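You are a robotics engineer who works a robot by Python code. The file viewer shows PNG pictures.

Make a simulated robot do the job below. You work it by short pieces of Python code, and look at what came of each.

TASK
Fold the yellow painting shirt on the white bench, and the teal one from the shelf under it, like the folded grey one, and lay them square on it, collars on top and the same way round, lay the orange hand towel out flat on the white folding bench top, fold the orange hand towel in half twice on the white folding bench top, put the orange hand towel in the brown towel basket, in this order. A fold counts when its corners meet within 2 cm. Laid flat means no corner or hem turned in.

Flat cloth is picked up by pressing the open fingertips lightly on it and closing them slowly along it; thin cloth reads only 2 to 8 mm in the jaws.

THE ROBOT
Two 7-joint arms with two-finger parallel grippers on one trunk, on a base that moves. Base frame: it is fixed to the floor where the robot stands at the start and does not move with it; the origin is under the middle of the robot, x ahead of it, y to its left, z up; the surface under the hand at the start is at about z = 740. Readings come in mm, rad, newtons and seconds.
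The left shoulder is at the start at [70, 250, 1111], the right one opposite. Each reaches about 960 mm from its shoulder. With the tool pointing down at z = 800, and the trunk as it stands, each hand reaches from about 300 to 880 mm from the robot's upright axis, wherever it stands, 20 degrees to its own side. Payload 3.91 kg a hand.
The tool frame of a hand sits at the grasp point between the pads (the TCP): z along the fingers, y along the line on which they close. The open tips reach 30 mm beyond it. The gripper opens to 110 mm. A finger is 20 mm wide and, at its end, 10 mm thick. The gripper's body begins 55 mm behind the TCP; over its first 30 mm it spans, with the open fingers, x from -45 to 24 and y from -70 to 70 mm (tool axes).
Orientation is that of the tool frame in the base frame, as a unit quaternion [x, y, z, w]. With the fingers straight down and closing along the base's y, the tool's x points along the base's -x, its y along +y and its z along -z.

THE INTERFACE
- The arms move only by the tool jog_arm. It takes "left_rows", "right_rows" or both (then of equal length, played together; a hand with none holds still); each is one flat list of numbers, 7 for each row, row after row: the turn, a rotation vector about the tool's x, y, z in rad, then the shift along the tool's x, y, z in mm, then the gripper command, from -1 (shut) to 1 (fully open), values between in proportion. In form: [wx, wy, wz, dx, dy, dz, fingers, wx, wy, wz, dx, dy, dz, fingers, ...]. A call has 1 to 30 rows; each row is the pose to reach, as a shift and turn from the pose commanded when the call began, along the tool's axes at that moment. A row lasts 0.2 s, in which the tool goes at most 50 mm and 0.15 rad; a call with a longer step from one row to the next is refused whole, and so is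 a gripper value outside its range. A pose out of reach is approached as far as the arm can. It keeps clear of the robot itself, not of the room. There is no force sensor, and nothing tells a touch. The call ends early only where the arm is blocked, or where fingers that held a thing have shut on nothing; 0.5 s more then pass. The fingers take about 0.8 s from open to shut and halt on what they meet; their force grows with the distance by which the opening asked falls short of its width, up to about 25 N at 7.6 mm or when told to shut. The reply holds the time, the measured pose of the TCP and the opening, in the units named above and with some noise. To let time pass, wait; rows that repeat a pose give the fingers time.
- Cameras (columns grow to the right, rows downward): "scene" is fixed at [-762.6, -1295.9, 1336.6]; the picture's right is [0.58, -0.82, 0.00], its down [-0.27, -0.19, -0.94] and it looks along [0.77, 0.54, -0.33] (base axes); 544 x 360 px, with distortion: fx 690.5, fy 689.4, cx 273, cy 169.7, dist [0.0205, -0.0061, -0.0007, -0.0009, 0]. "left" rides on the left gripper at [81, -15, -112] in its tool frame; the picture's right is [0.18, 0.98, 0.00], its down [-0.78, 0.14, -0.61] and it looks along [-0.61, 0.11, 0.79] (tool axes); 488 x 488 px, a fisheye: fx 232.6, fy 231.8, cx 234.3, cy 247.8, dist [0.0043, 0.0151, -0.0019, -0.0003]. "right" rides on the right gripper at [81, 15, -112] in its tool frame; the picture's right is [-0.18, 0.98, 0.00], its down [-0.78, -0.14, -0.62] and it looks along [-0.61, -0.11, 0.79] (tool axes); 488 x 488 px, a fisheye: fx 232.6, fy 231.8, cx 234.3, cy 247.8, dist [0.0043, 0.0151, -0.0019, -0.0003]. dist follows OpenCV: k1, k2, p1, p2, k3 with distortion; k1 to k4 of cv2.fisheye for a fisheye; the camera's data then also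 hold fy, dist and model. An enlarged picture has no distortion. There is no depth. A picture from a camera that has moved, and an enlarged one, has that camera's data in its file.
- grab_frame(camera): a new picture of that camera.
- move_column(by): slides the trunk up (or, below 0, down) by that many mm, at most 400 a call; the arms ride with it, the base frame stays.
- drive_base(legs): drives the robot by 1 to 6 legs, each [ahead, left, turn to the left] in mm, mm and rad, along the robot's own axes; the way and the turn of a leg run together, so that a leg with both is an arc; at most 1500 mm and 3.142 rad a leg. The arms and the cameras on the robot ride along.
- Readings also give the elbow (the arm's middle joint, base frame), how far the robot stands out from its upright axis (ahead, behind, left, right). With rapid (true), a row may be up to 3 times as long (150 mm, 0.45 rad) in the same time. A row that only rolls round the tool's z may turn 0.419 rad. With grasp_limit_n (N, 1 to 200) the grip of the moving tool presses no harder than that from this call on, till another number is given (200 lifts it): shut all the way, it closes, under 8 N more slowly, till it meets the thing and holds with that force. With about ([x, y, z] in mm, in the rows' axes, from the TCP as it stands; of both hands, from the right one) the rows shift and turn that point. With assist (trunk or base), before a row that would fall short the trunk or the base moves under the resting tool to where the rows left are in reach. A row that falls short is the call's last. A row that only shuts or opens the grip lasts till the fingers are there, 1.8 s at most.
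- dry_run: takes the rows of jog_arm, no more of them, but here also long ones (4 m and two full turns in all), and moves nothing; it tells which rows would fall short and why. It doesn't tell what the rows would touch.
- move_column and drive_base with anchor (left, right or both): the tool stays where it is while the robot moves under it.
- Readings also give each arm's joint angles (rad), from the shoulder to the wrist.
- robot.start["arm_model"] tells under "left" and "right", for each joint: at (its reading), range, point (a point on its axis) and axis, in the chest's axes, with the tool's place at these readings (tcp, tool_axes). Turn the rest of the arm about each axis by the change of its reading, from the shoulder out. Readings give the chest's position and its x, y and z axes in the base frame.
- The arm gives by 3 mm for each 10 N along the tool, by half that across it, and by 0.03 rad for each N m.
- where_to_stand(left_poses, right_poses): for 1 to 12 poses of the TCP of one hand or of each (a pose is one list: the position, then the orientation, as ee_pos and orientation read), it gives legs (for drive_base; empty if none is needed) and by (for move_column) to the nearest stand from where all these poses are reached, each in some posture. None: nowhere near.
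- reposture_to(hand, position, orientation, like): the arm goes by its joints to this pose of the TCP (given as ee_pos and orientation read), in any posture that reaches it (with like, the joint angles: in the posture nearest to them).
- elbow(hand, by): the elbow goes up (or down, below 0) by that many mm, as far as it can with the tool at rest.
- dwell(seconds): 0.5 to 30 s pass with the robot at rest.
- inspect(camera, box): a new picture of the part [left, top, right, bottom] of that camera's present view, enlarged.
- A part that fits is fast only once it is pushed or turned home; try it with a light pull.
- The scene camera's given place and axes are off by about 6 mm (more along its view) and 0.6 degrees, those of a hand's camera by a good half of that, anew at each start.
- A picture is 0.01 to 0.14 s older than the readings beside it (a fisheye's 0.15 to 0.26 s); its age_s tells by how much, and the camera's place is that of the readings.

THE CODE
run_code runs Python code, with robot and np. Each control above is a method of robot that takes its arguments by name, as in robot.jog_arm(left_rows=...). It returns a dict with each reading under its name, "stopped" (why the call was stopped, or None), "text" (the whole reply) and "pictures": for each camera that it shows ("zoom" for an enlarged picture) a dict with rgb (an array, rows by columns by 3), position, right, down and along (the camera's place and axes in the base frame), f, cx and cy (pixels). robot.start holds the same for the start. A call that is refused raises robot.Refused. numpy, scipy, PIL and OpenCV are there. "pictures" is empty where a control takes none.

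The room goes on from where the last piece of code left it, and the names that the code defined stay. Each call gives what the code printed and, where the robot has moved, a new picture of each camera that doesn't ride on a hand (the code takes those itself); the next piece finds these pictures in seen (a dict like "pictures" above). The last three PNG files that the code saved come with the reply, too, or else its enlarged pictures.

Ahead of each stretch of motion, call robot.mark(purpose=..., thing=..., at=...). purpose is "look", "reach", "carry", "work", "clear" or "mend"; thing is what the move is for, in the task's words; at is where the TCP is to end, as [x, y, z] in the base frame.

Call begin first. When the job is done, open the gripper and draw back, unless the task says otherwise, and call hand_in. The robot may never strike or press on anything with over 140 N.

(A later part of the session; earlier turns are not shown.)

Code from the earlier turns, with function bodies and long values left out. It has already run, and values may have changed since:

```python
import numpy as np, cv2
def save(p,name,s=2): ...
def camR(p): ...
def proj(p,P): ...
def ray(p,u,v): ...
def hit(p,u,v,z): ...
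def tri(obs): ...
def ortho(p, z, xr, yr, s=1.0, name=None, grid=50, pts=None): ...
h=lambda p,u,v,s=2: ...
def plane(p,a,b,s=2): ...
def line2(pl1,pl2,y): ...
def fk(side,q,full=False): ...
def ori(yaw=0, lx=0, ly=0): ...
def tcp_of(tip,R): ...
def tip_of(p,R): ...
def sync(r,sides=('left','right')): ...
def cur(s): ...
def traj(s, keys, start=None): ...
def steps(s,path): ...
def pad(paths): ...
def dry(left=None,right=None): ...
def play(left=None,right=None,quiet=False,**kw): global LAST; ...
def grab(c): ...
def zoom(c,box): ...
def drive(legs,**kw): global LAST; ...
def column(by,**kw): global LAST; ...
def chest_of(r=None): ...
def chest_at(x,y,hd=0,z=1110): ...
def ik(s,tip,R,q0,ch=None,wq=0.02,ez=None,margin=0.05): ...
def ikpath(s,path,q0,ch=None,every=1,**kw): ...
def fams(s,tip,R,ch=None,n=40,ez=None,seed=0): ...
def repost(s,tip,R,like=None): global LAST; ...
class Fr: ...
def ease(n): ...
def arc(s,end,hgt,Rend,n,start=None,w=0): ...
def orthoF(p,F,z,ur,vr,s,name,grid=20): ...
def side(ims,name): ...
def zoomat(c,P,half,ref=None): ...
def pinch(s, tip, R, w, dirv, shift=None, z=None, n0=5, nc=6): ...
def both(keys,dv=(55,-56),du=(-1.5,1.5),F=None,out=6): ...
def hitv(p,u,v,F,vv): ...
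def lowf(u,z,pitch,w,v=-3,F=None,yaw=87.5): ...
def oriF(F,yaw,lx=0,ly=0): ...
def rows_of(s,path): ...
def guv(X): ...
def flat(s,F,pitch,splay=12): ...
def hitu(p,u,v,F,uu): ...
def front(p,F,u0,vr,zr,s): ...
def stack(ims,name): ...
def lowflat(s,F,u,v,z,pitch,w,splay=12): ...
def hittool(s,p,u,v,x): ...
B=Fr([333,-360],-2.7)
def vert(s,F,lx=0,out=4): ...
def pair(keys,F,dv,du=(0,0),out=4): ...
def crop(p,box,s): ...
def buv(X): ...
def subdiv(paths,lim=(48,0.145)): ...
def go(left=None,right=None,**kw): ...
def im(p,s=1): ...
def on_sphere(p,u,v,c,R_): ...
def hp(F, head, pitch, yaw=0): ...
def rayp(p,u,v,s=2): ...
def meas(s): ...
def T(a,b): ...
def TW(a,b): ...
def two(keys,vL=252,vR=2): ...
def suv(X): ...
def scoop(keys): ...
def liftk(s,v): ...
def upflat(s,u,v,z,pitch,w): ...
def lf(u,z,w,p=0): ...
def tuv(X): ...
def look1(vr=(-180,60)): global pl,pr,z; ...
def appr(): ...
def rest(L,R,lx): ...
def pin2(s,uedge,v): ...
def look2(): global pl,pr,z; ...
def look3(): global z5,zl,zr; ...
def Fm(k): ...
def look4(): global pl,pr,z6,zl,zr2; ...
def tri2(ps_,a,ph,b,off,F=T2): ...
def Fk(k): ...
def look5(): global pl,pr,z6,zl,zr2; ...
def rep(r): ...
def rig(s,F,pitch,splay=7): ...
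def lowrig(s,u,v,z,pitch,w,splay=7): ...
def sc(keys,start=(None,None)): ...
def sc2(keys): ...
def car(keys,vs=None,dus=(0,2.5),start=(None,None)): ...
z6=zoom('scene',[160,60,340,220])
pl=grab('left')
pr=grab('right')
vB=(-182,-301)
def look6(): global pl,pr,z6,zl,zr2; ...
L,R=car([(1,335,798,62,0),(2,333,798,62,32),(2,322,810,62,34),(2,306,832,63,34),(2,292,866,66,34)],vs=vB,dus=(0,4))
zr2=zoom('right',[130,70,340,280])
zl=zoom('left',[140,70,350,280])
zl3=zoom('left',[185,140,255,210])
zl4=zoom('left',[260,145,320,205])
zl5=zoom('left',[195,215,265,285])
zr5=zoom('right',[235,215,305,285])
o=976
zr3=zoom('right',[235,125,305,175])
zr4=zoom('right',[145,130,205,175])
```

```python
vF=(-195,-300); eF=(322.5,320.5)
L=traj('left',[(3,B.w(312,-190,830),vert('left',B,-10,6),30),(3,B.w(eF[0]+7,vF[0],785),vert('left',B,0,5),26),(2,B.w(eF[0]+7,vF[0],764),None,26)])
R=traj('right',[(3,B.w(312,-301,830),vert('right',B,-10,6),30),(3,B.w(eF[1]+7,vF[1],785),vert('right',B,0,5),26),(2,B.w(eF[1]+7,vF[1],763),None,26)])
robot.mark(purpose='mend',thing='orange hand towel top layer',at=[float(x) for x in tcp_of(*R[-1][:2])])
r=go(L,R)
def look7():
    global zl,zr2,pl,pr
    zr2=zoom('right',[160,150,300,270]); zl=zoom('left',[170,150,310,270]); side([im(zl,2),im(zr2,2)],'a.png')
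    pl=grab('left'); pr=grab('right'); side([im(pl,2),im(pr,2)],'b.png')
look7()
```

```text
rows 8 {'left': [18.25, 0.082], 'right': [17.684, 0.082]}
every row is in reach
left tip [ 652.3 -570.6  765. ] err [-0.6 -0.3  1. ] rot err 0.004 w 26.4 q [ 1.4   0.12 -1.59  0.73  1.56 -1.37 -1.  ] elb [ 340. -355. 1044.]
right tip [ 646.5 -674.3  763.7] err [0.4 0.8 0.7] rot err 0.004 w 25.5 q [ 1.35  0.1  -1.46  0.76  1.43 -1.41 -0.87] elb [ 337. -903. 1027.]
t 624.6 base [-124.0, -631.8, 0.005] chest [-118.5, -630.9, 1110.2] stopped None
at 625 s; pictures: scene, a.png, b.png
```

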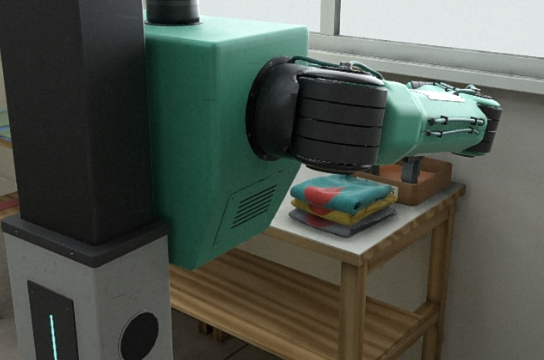

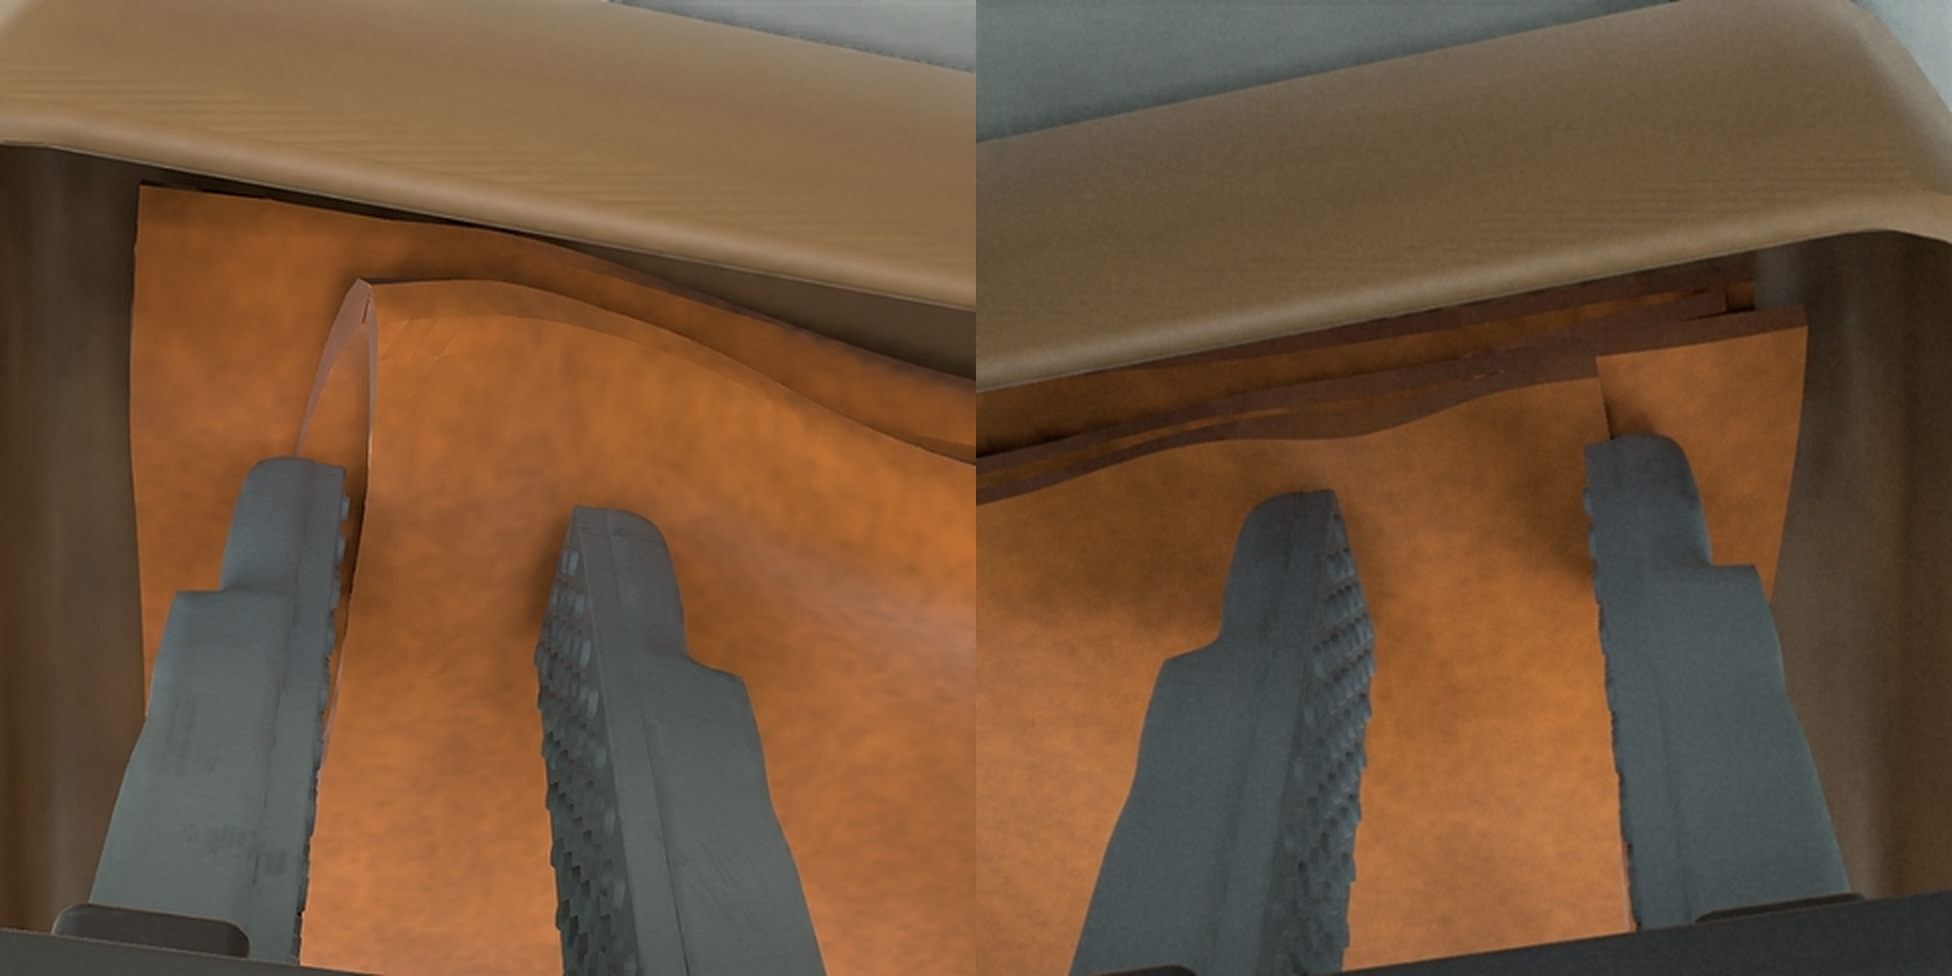

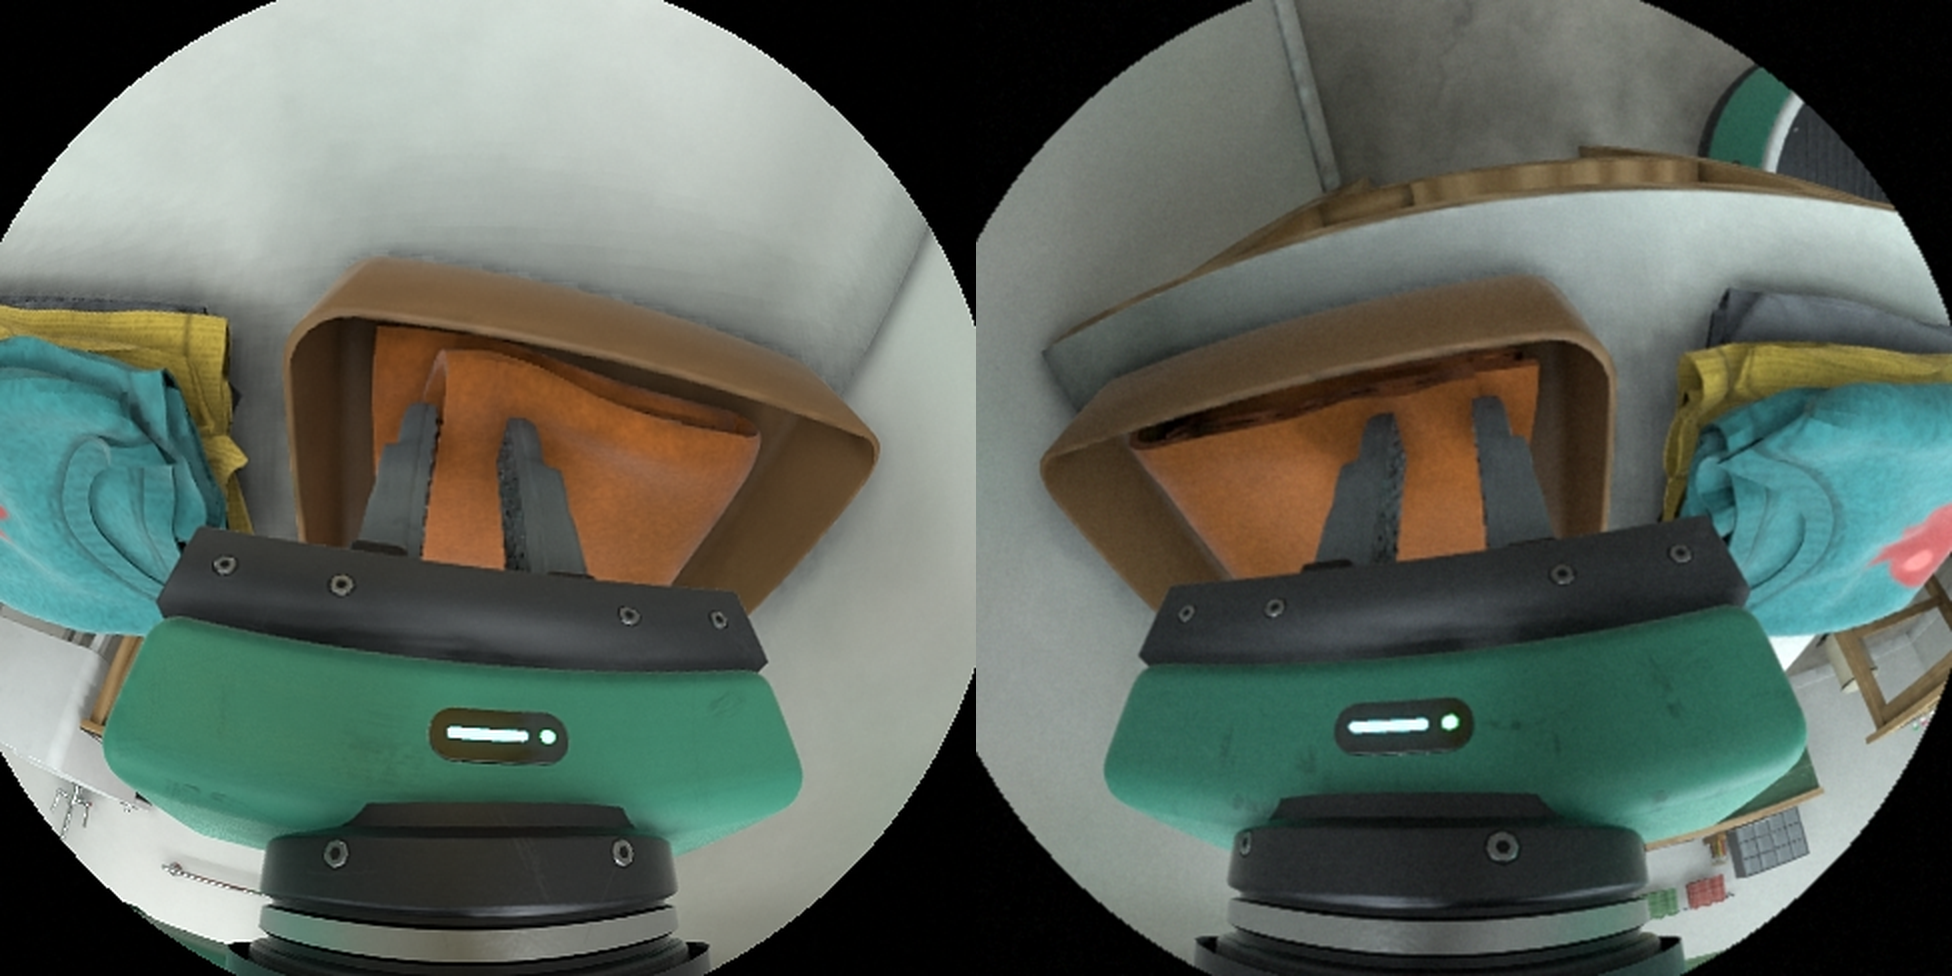

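```python
o=976
zr5=zoom('right',[240,165,290,215]); save(zr5,'a.png',2)
def t2(pa,a,pb,b):
    X,e=tri([(pa,a[0]/2,a[1]/2),(pb,b[0]/2,b[1]/2)]); return np.round(np.r_[B.uv(X),X[2]],1),np.round(e,1)
for nm,a,b in [('L4t',(197,433),(1597-o,378)),('L3t',(521,352),(1807-o,328))]:
    try: print(nm,t2(zr3,a,zr2,b))
    except Exception as e: print(e); print(nm,tri2(zr3,a,zr2,b,np.zeros(3),B))
for zz in (762,766):
    print(zz,[np.round(B.uv(hit(zr2,(u-o)/2,v/2,zz)),1).tolist() for u,v in [(1597,378),(1807,328),(1590,445),(1610,440)]])
    print(zz,[np.round(B.uv(hit(zl,u/2,v/2,zz)),1).tolist() for u,v in [(362,280),(370,470),(345,467),(140,186)]])
```

```text
L4t (array([ 315.9, -318.2,  767.8]), array([2.2, 2.2]))
L3t (array([ 293.8, -318. ,  760.1]), array([0.2, 0.2]))
762 [[315.1, -317.4], [294.0, -318.8], [316.8, -309.8], [314.7, -310.0]]
762 [[315.6, -167.2], [319.5, -188.5], [316.8, -188.6], [293.6, -161.9]]
766 [[315.0, -319.6], [294.5, -321.0], [316.7, -312.3], [314.7, -312.5]]
766 [[315.5, -165.3], [319.4, -186.0], [316.7, -186.1], [294.2, -160.2]]
at 625 s; pictures: a.png
```

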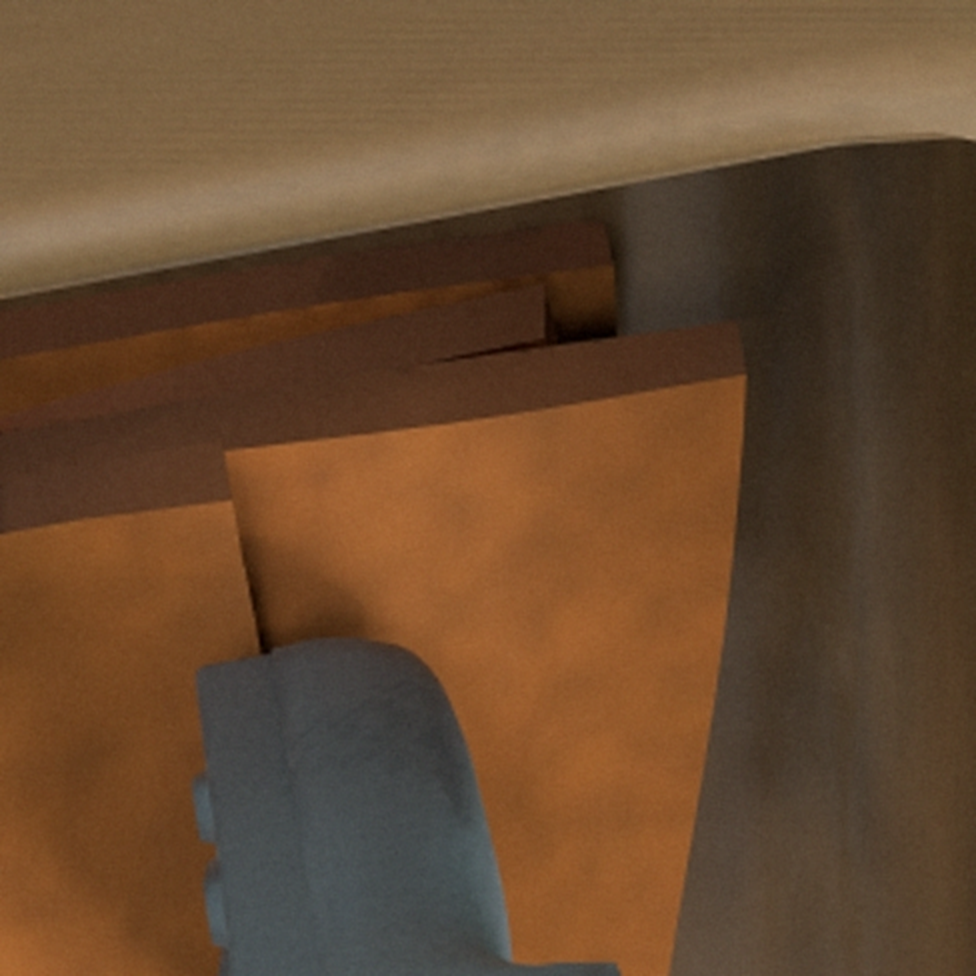

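```python
L=traj('left',[(2,None,None,26),(5,B.w(337.5,vF[0],764),None,10),(1,B.w(339,vF[0],764.5),None,0),(1,None,None,0)])
R=traj('right',[(2,B.w(324,vF[1],763),None,33),(5,B.w(335.5,vF[1],763),None,10),(1,B.w(337,vF[1],763.5),None,0),(1,None,None,0)])
r=go(L,R)
look7()
```

```text
rows 9 {'left': [2.107, 0.0], 'right': [2.991, 0.0]}
every row is in reach
left tip [ 661.9 -571.   764.9] err [-0.5 -0.2  0.4] rot err 0.006 w 4.2 q [ 1.4   0.08 -1.58  0.64  1.56 -1.38 -1.06] elb [ 340. -371. 1044.]
right tip [ 655.6 -674.8  764.1] err [0.1 0.8 0.6] rot err 0.007 w 4.5 q [ 1.36  0.08 -1.46  0.7   1.42 -1.41 -0.91] elb [ 338. -892. 1029.]
t 627.3 base [-124.0, -631.8, 0.005] chest [-118.4, -631.2, 1110.2] stopped None
at 627 s; pictures: scene, a.png, b.png
```

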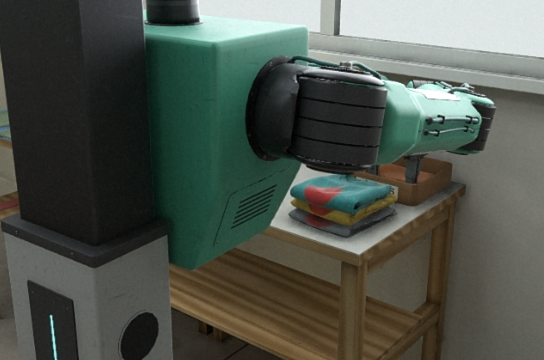

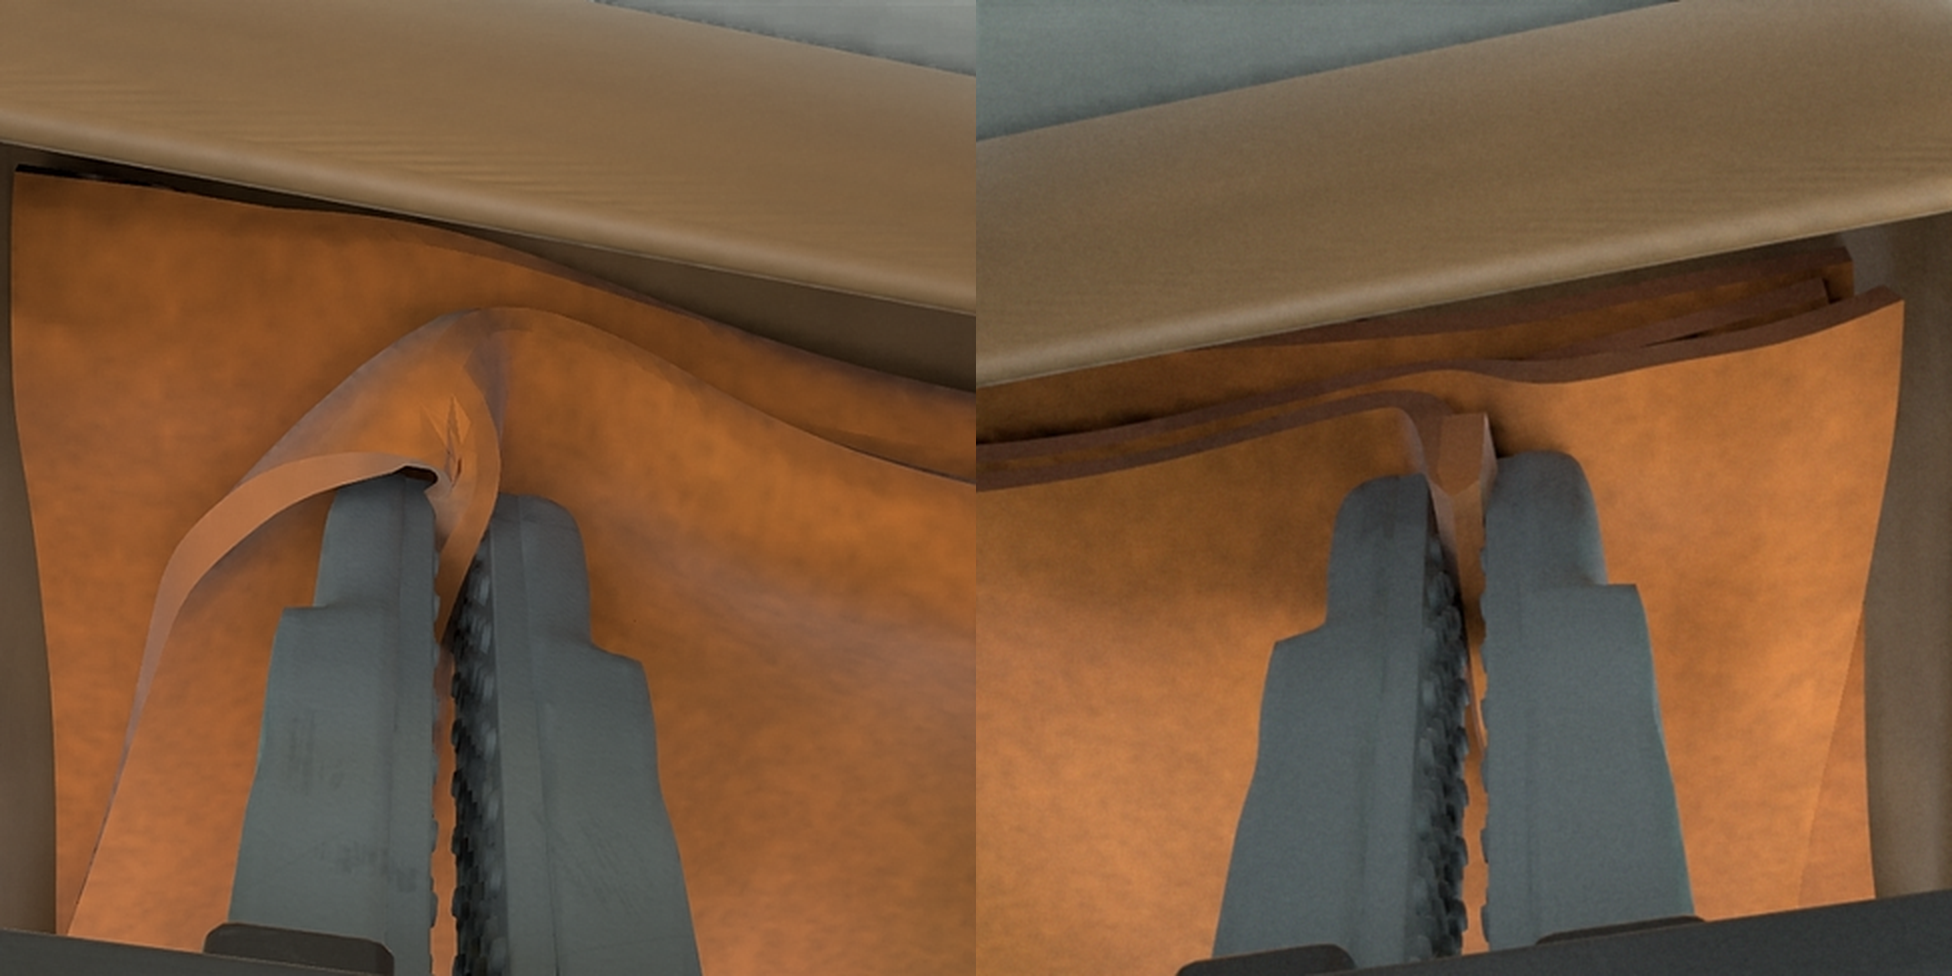

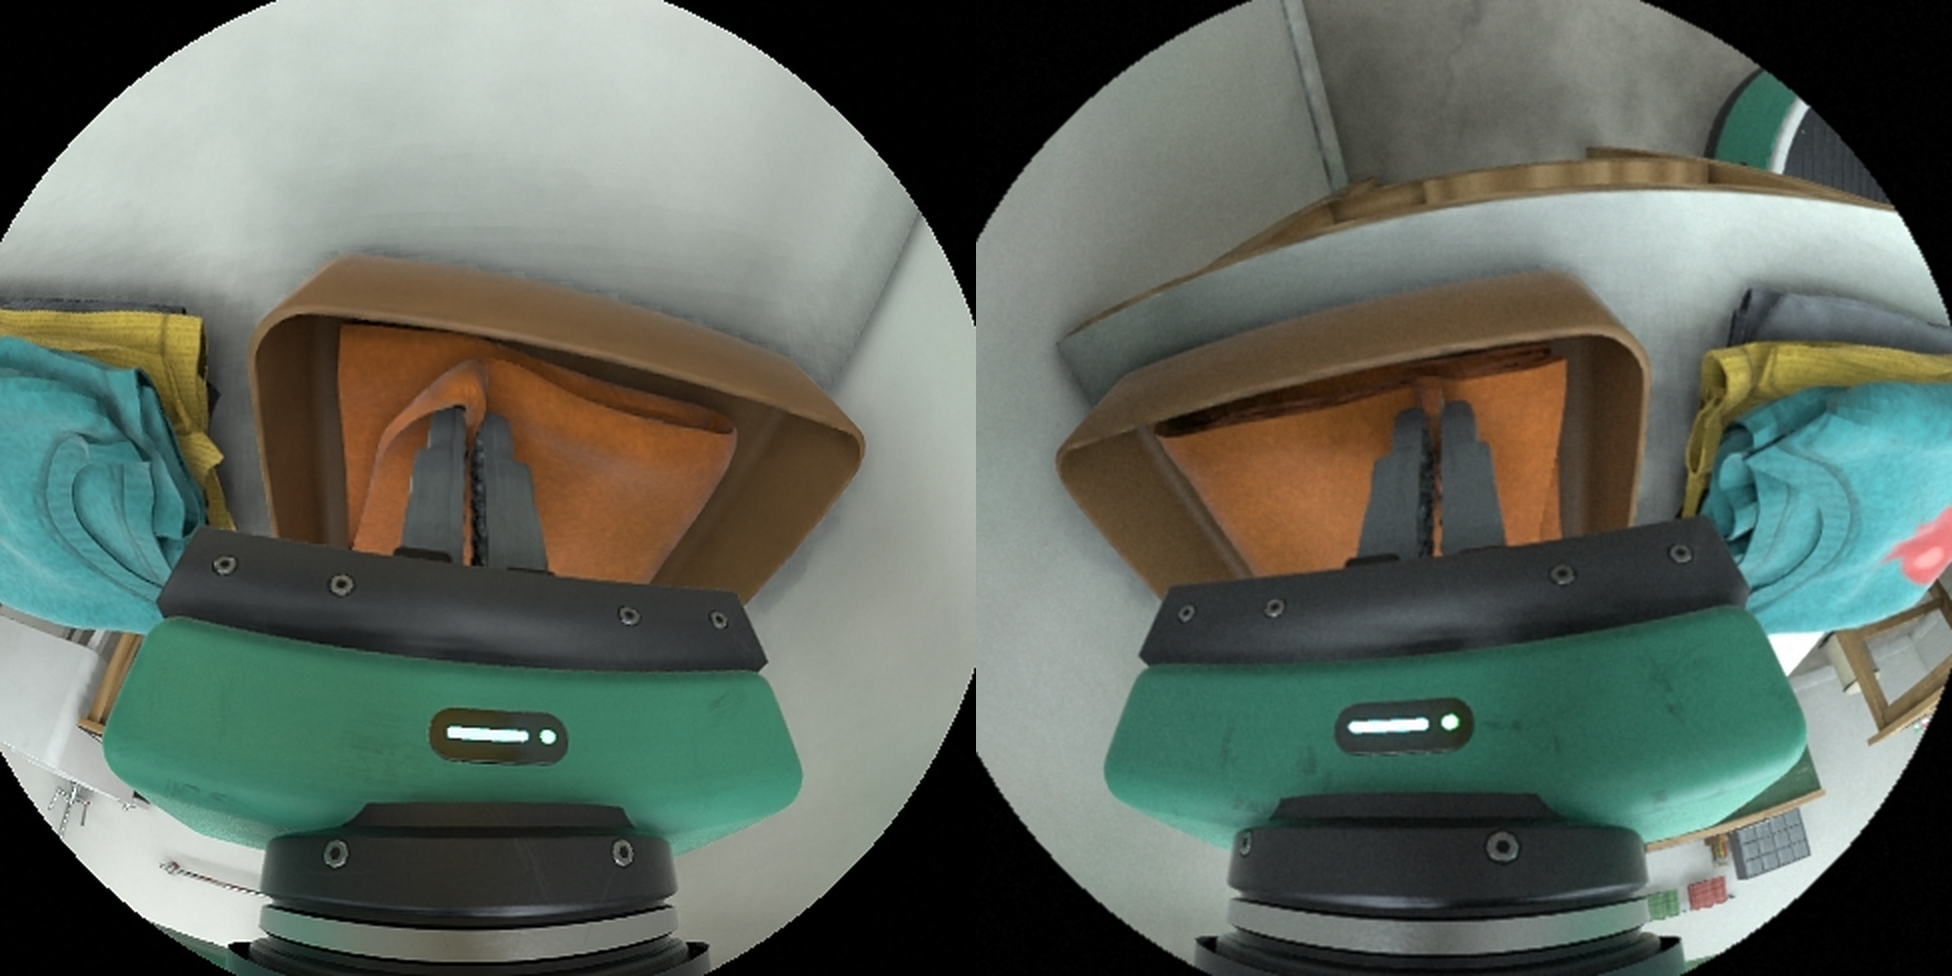

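```python
L=traj('left',[(1,B.w(338,vF[0],772),None,0),(3,B.w(321,vF[0],775),vert('left',B,-8,5),0)])
R=traj('right',[(1,B.w(336,vF[1],770),None,0),(3,B.w(324,vF[1],771),vert('right',B,-8,5),0)])
r=go(L,R)
look7()
```

```text
rows 4 {'left': [9.281, 0.047], 'right': [6.849, 0.047]}
every row is in reach
left tip [ 644.1 -570.7  775. ] err [-0.4 -0.8  0. ] rot err 0.004 w 4.2 q [ 1.42  0.24 -1.61  1.    1.45 -1.26 -0.84] elb [ 335. -307. 1050.]
right tip [ 642.5 -674.2  770.8] err [-0.   0.8 -0.2] rot err 0.006 w 4.2 q [ 1.37  0.2  -1.51  0.99  1.35 -1.31 -0.73] elb [ 334. -941. 1031.]
t 628.7 base [-124.0, -631.8, 0.005] chest [-118.0, -631.2, 1110.4] stopped None
at 629 s; pictures: scene, a.png, b.png
```

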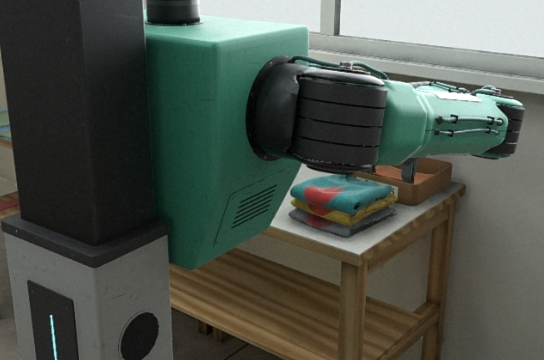

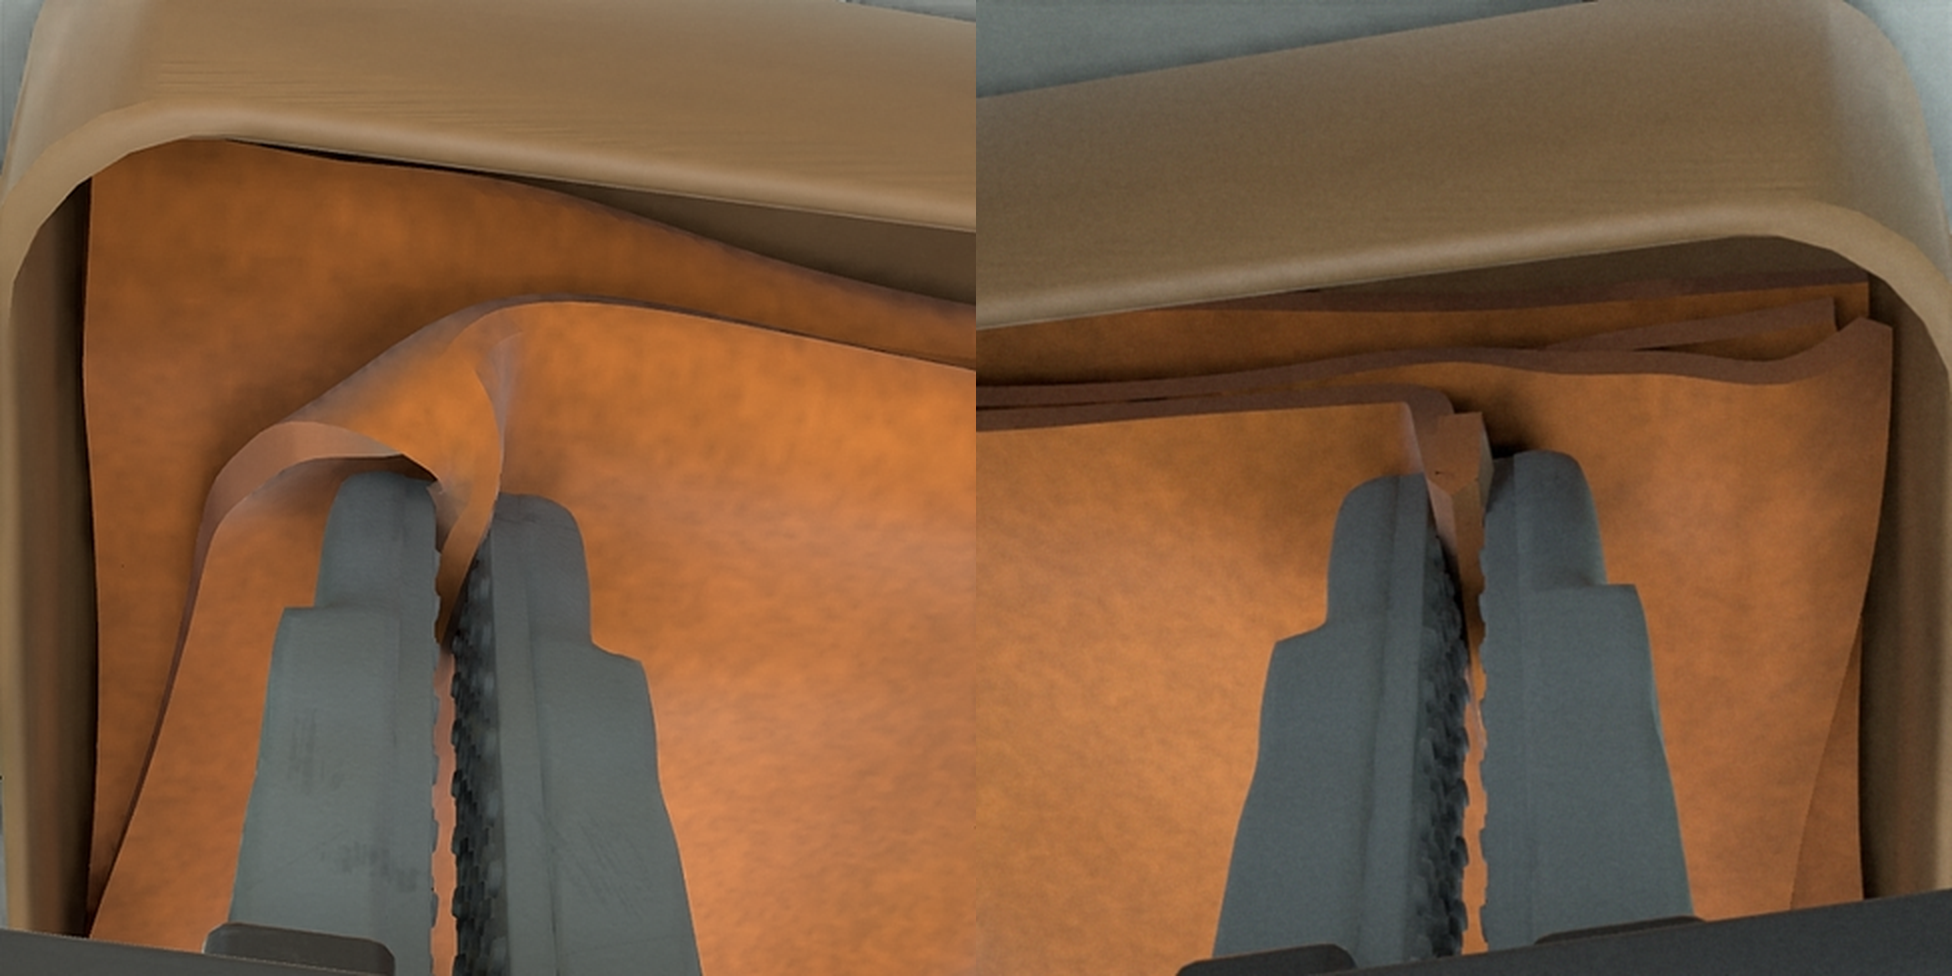

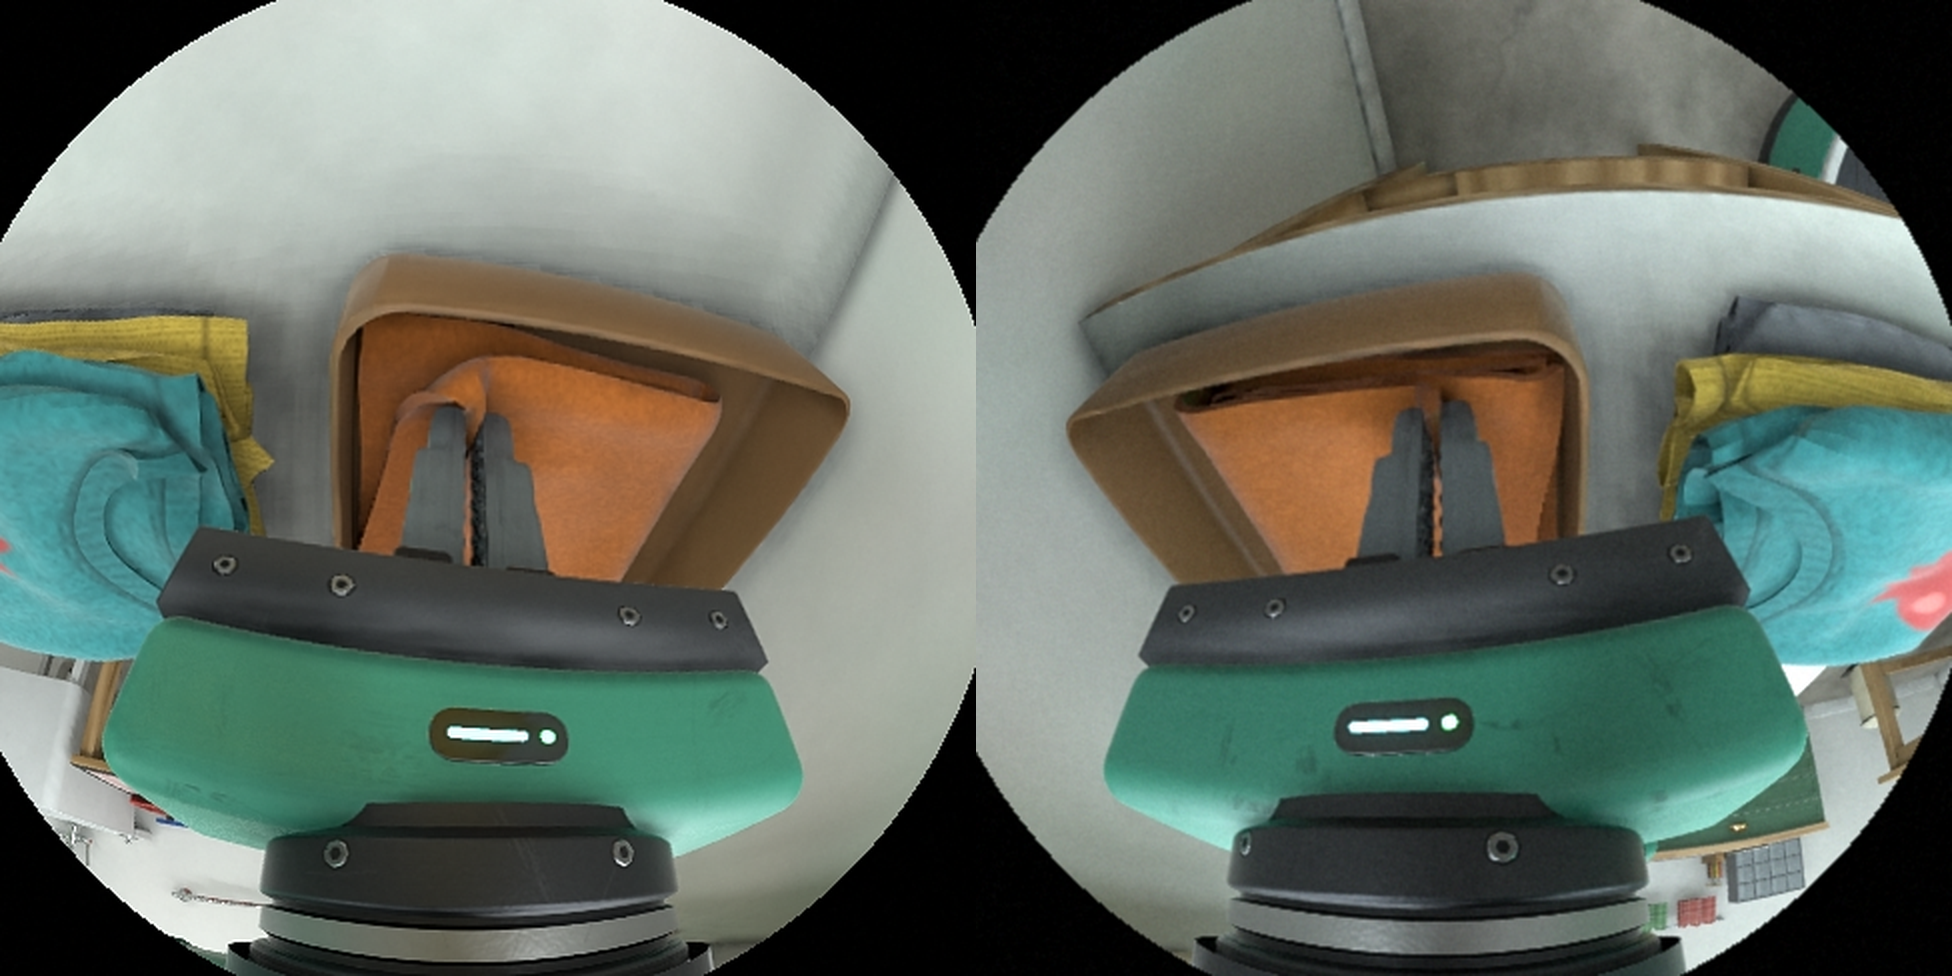

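```python
o=976
print('R',[np.round(B.uv(hit(zr2,(u-o)/2,v/2,zz)),1).tolist() for u,v,zz in [(1868,295,750),(1834,310,756),(1892,328,764),(1862,800,756)]])
print('L',[np.round(B.uv(hit(zl,u/2,v/2,zz)),1).tolist() for u,v,zz in [(90,200,758),(98,640,758),(215,530,765),(300,425,772),(400,457,780)]])
a=orthoF(pl,B,758,(250,520),(-380,-110),3,None); b=orthoF(pr,B,758,(250,520),(-380,-110),3,None); side([a,b],'c.png')
zr5=zoom('right',[245,160,305,220]); zl5=zoom('left',[165,145,245,225]); side([im(zl5,2),im(zr5,2)],'a.png')
```

```text
R [[284.0, -314.0], [287.7, -315.9], [282.4, -317.5], [285.8, -242.8]]
L [[281.3, -168.1], [283.3, -225.4], [296.3, -202.1], [303.5, -183.1], [312.9, -180.8]]
at 629 s; pictures: c.png, a.png
```

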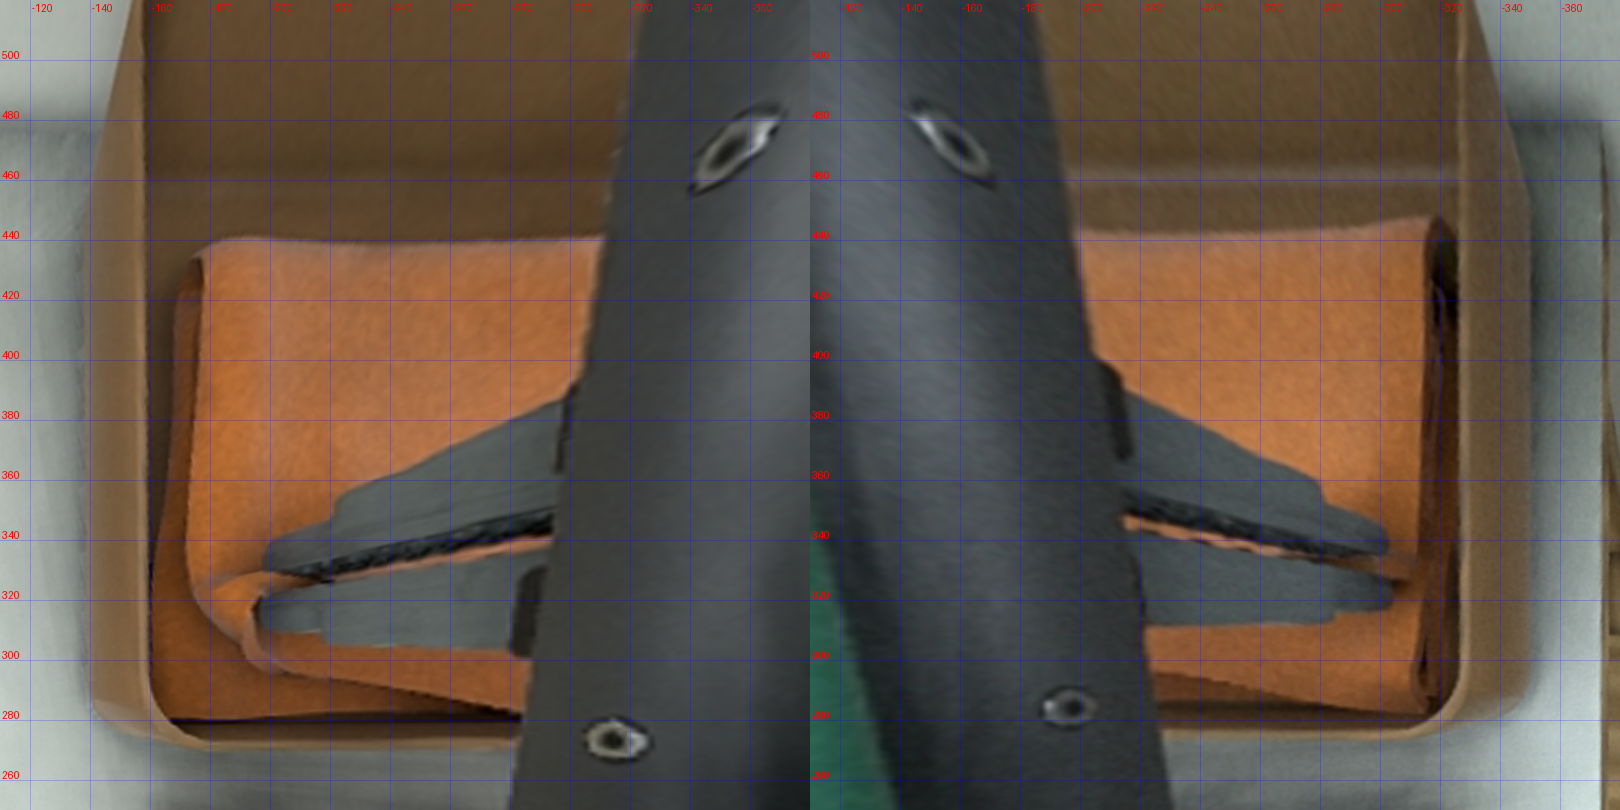

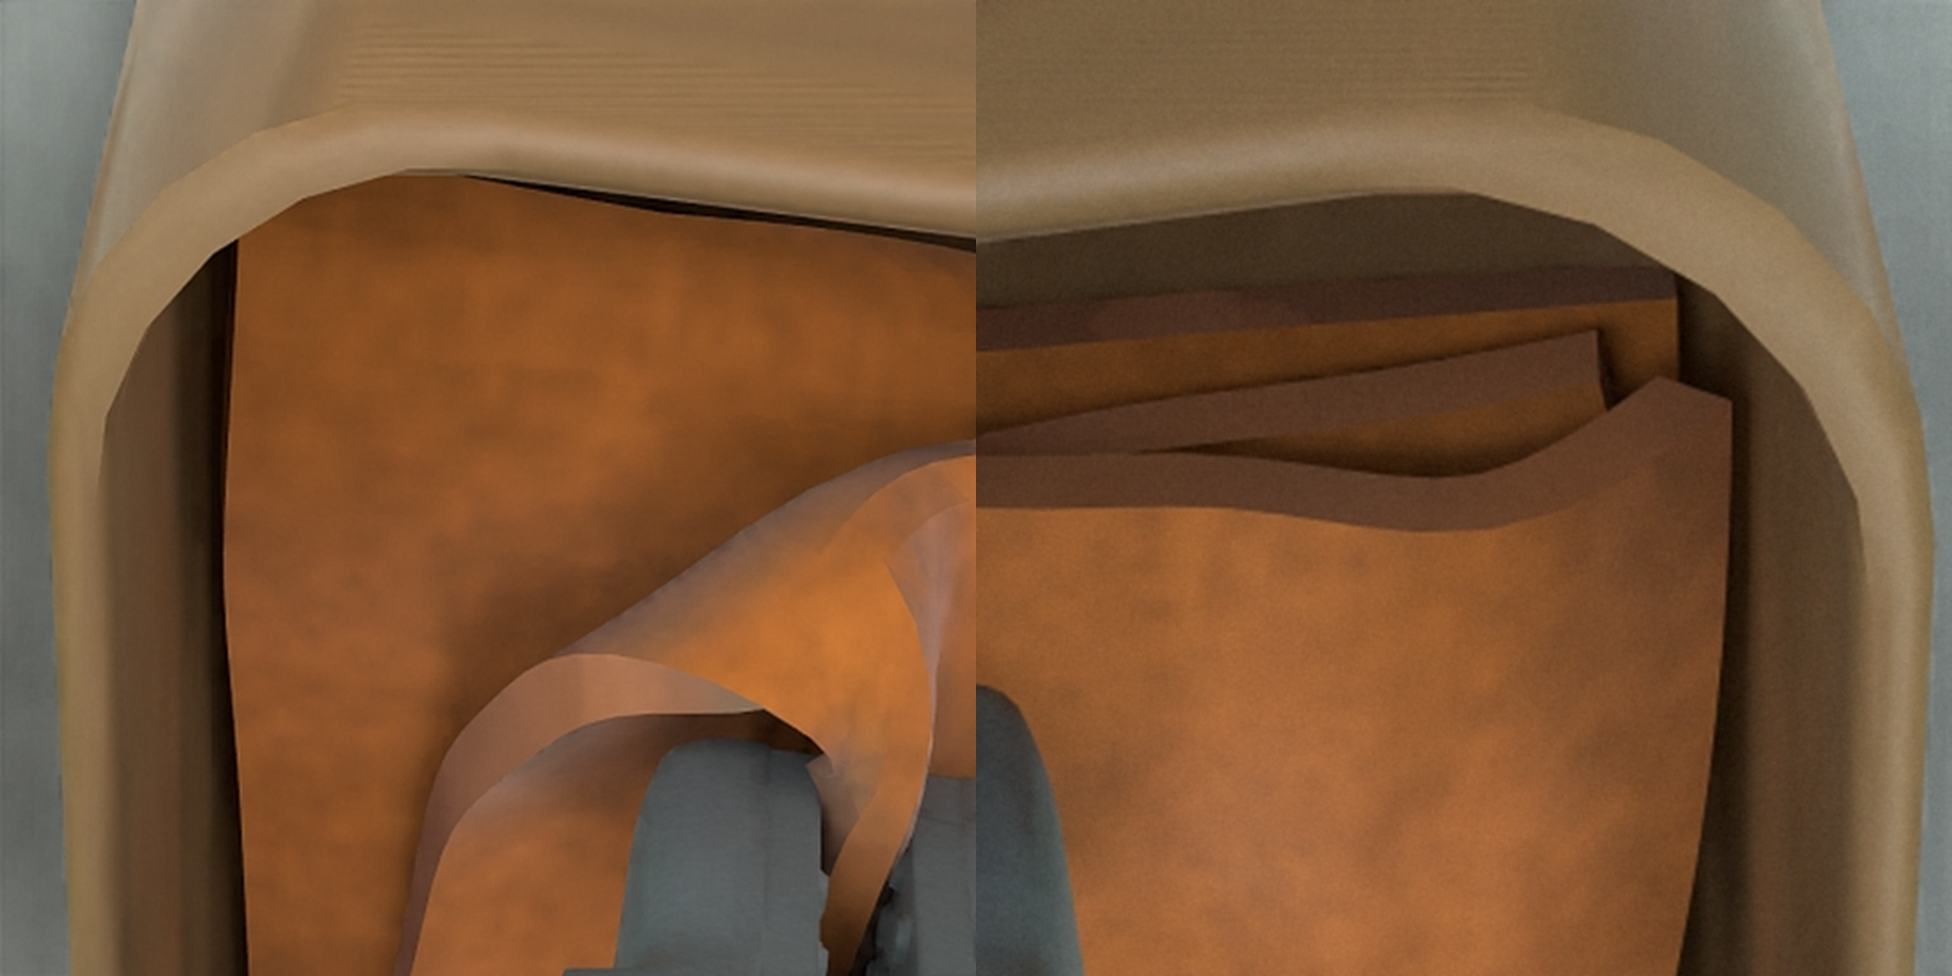

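```python
L=traj('left',[(4,B.w(309,vF[0],779),vert('left',B,-6,5),0)])
R=traj('right',[(4,B.w(313,vF[1],775),vert('right',B,-6,5),0)])
r=go(L,R)
look7()
zr5=zoom('right',[235,160,295,220]); zl5=zoom('left',[175,145,255,225]); side([im(zl5,2),im(zr5,2)],'a.png')
a=orthoF(pl,B,758,(250,520),(-380,-110),3,None); b=orthoF(pr,B,758,(250,520),(-380,-110),3,None); side([a,b],'c.png')
```

```text
rows 4 {'left': [4.114, 0.009], 'right': [3.793, 0.009]}
every row is in reach
left tip [ 631.6 -569.8  779.4] err [-0.8 -0.5  0.4] rot err 0.003 w 4.2 q [ 1.42  0.25 -1.6   1.04  1.47 -1.3  -0.82] elb [ 334. -302. 1051.]
right tip [ 631.3 -673.5  775.4] err [-0.2  0.9  0.4] rot err 0.004 w 4.2 q [ 1.37  0.21 -1.51  1.01  1.36 -1.35 -0.71] elb [ 334. -944. 1033.]
t 630.1 base [-124.0, -631.8, 0.005] chest [-118.2, -631.1, 1110.4] stopped None
at 630 s; pictures: scene, b.png, a.png, c.png
```

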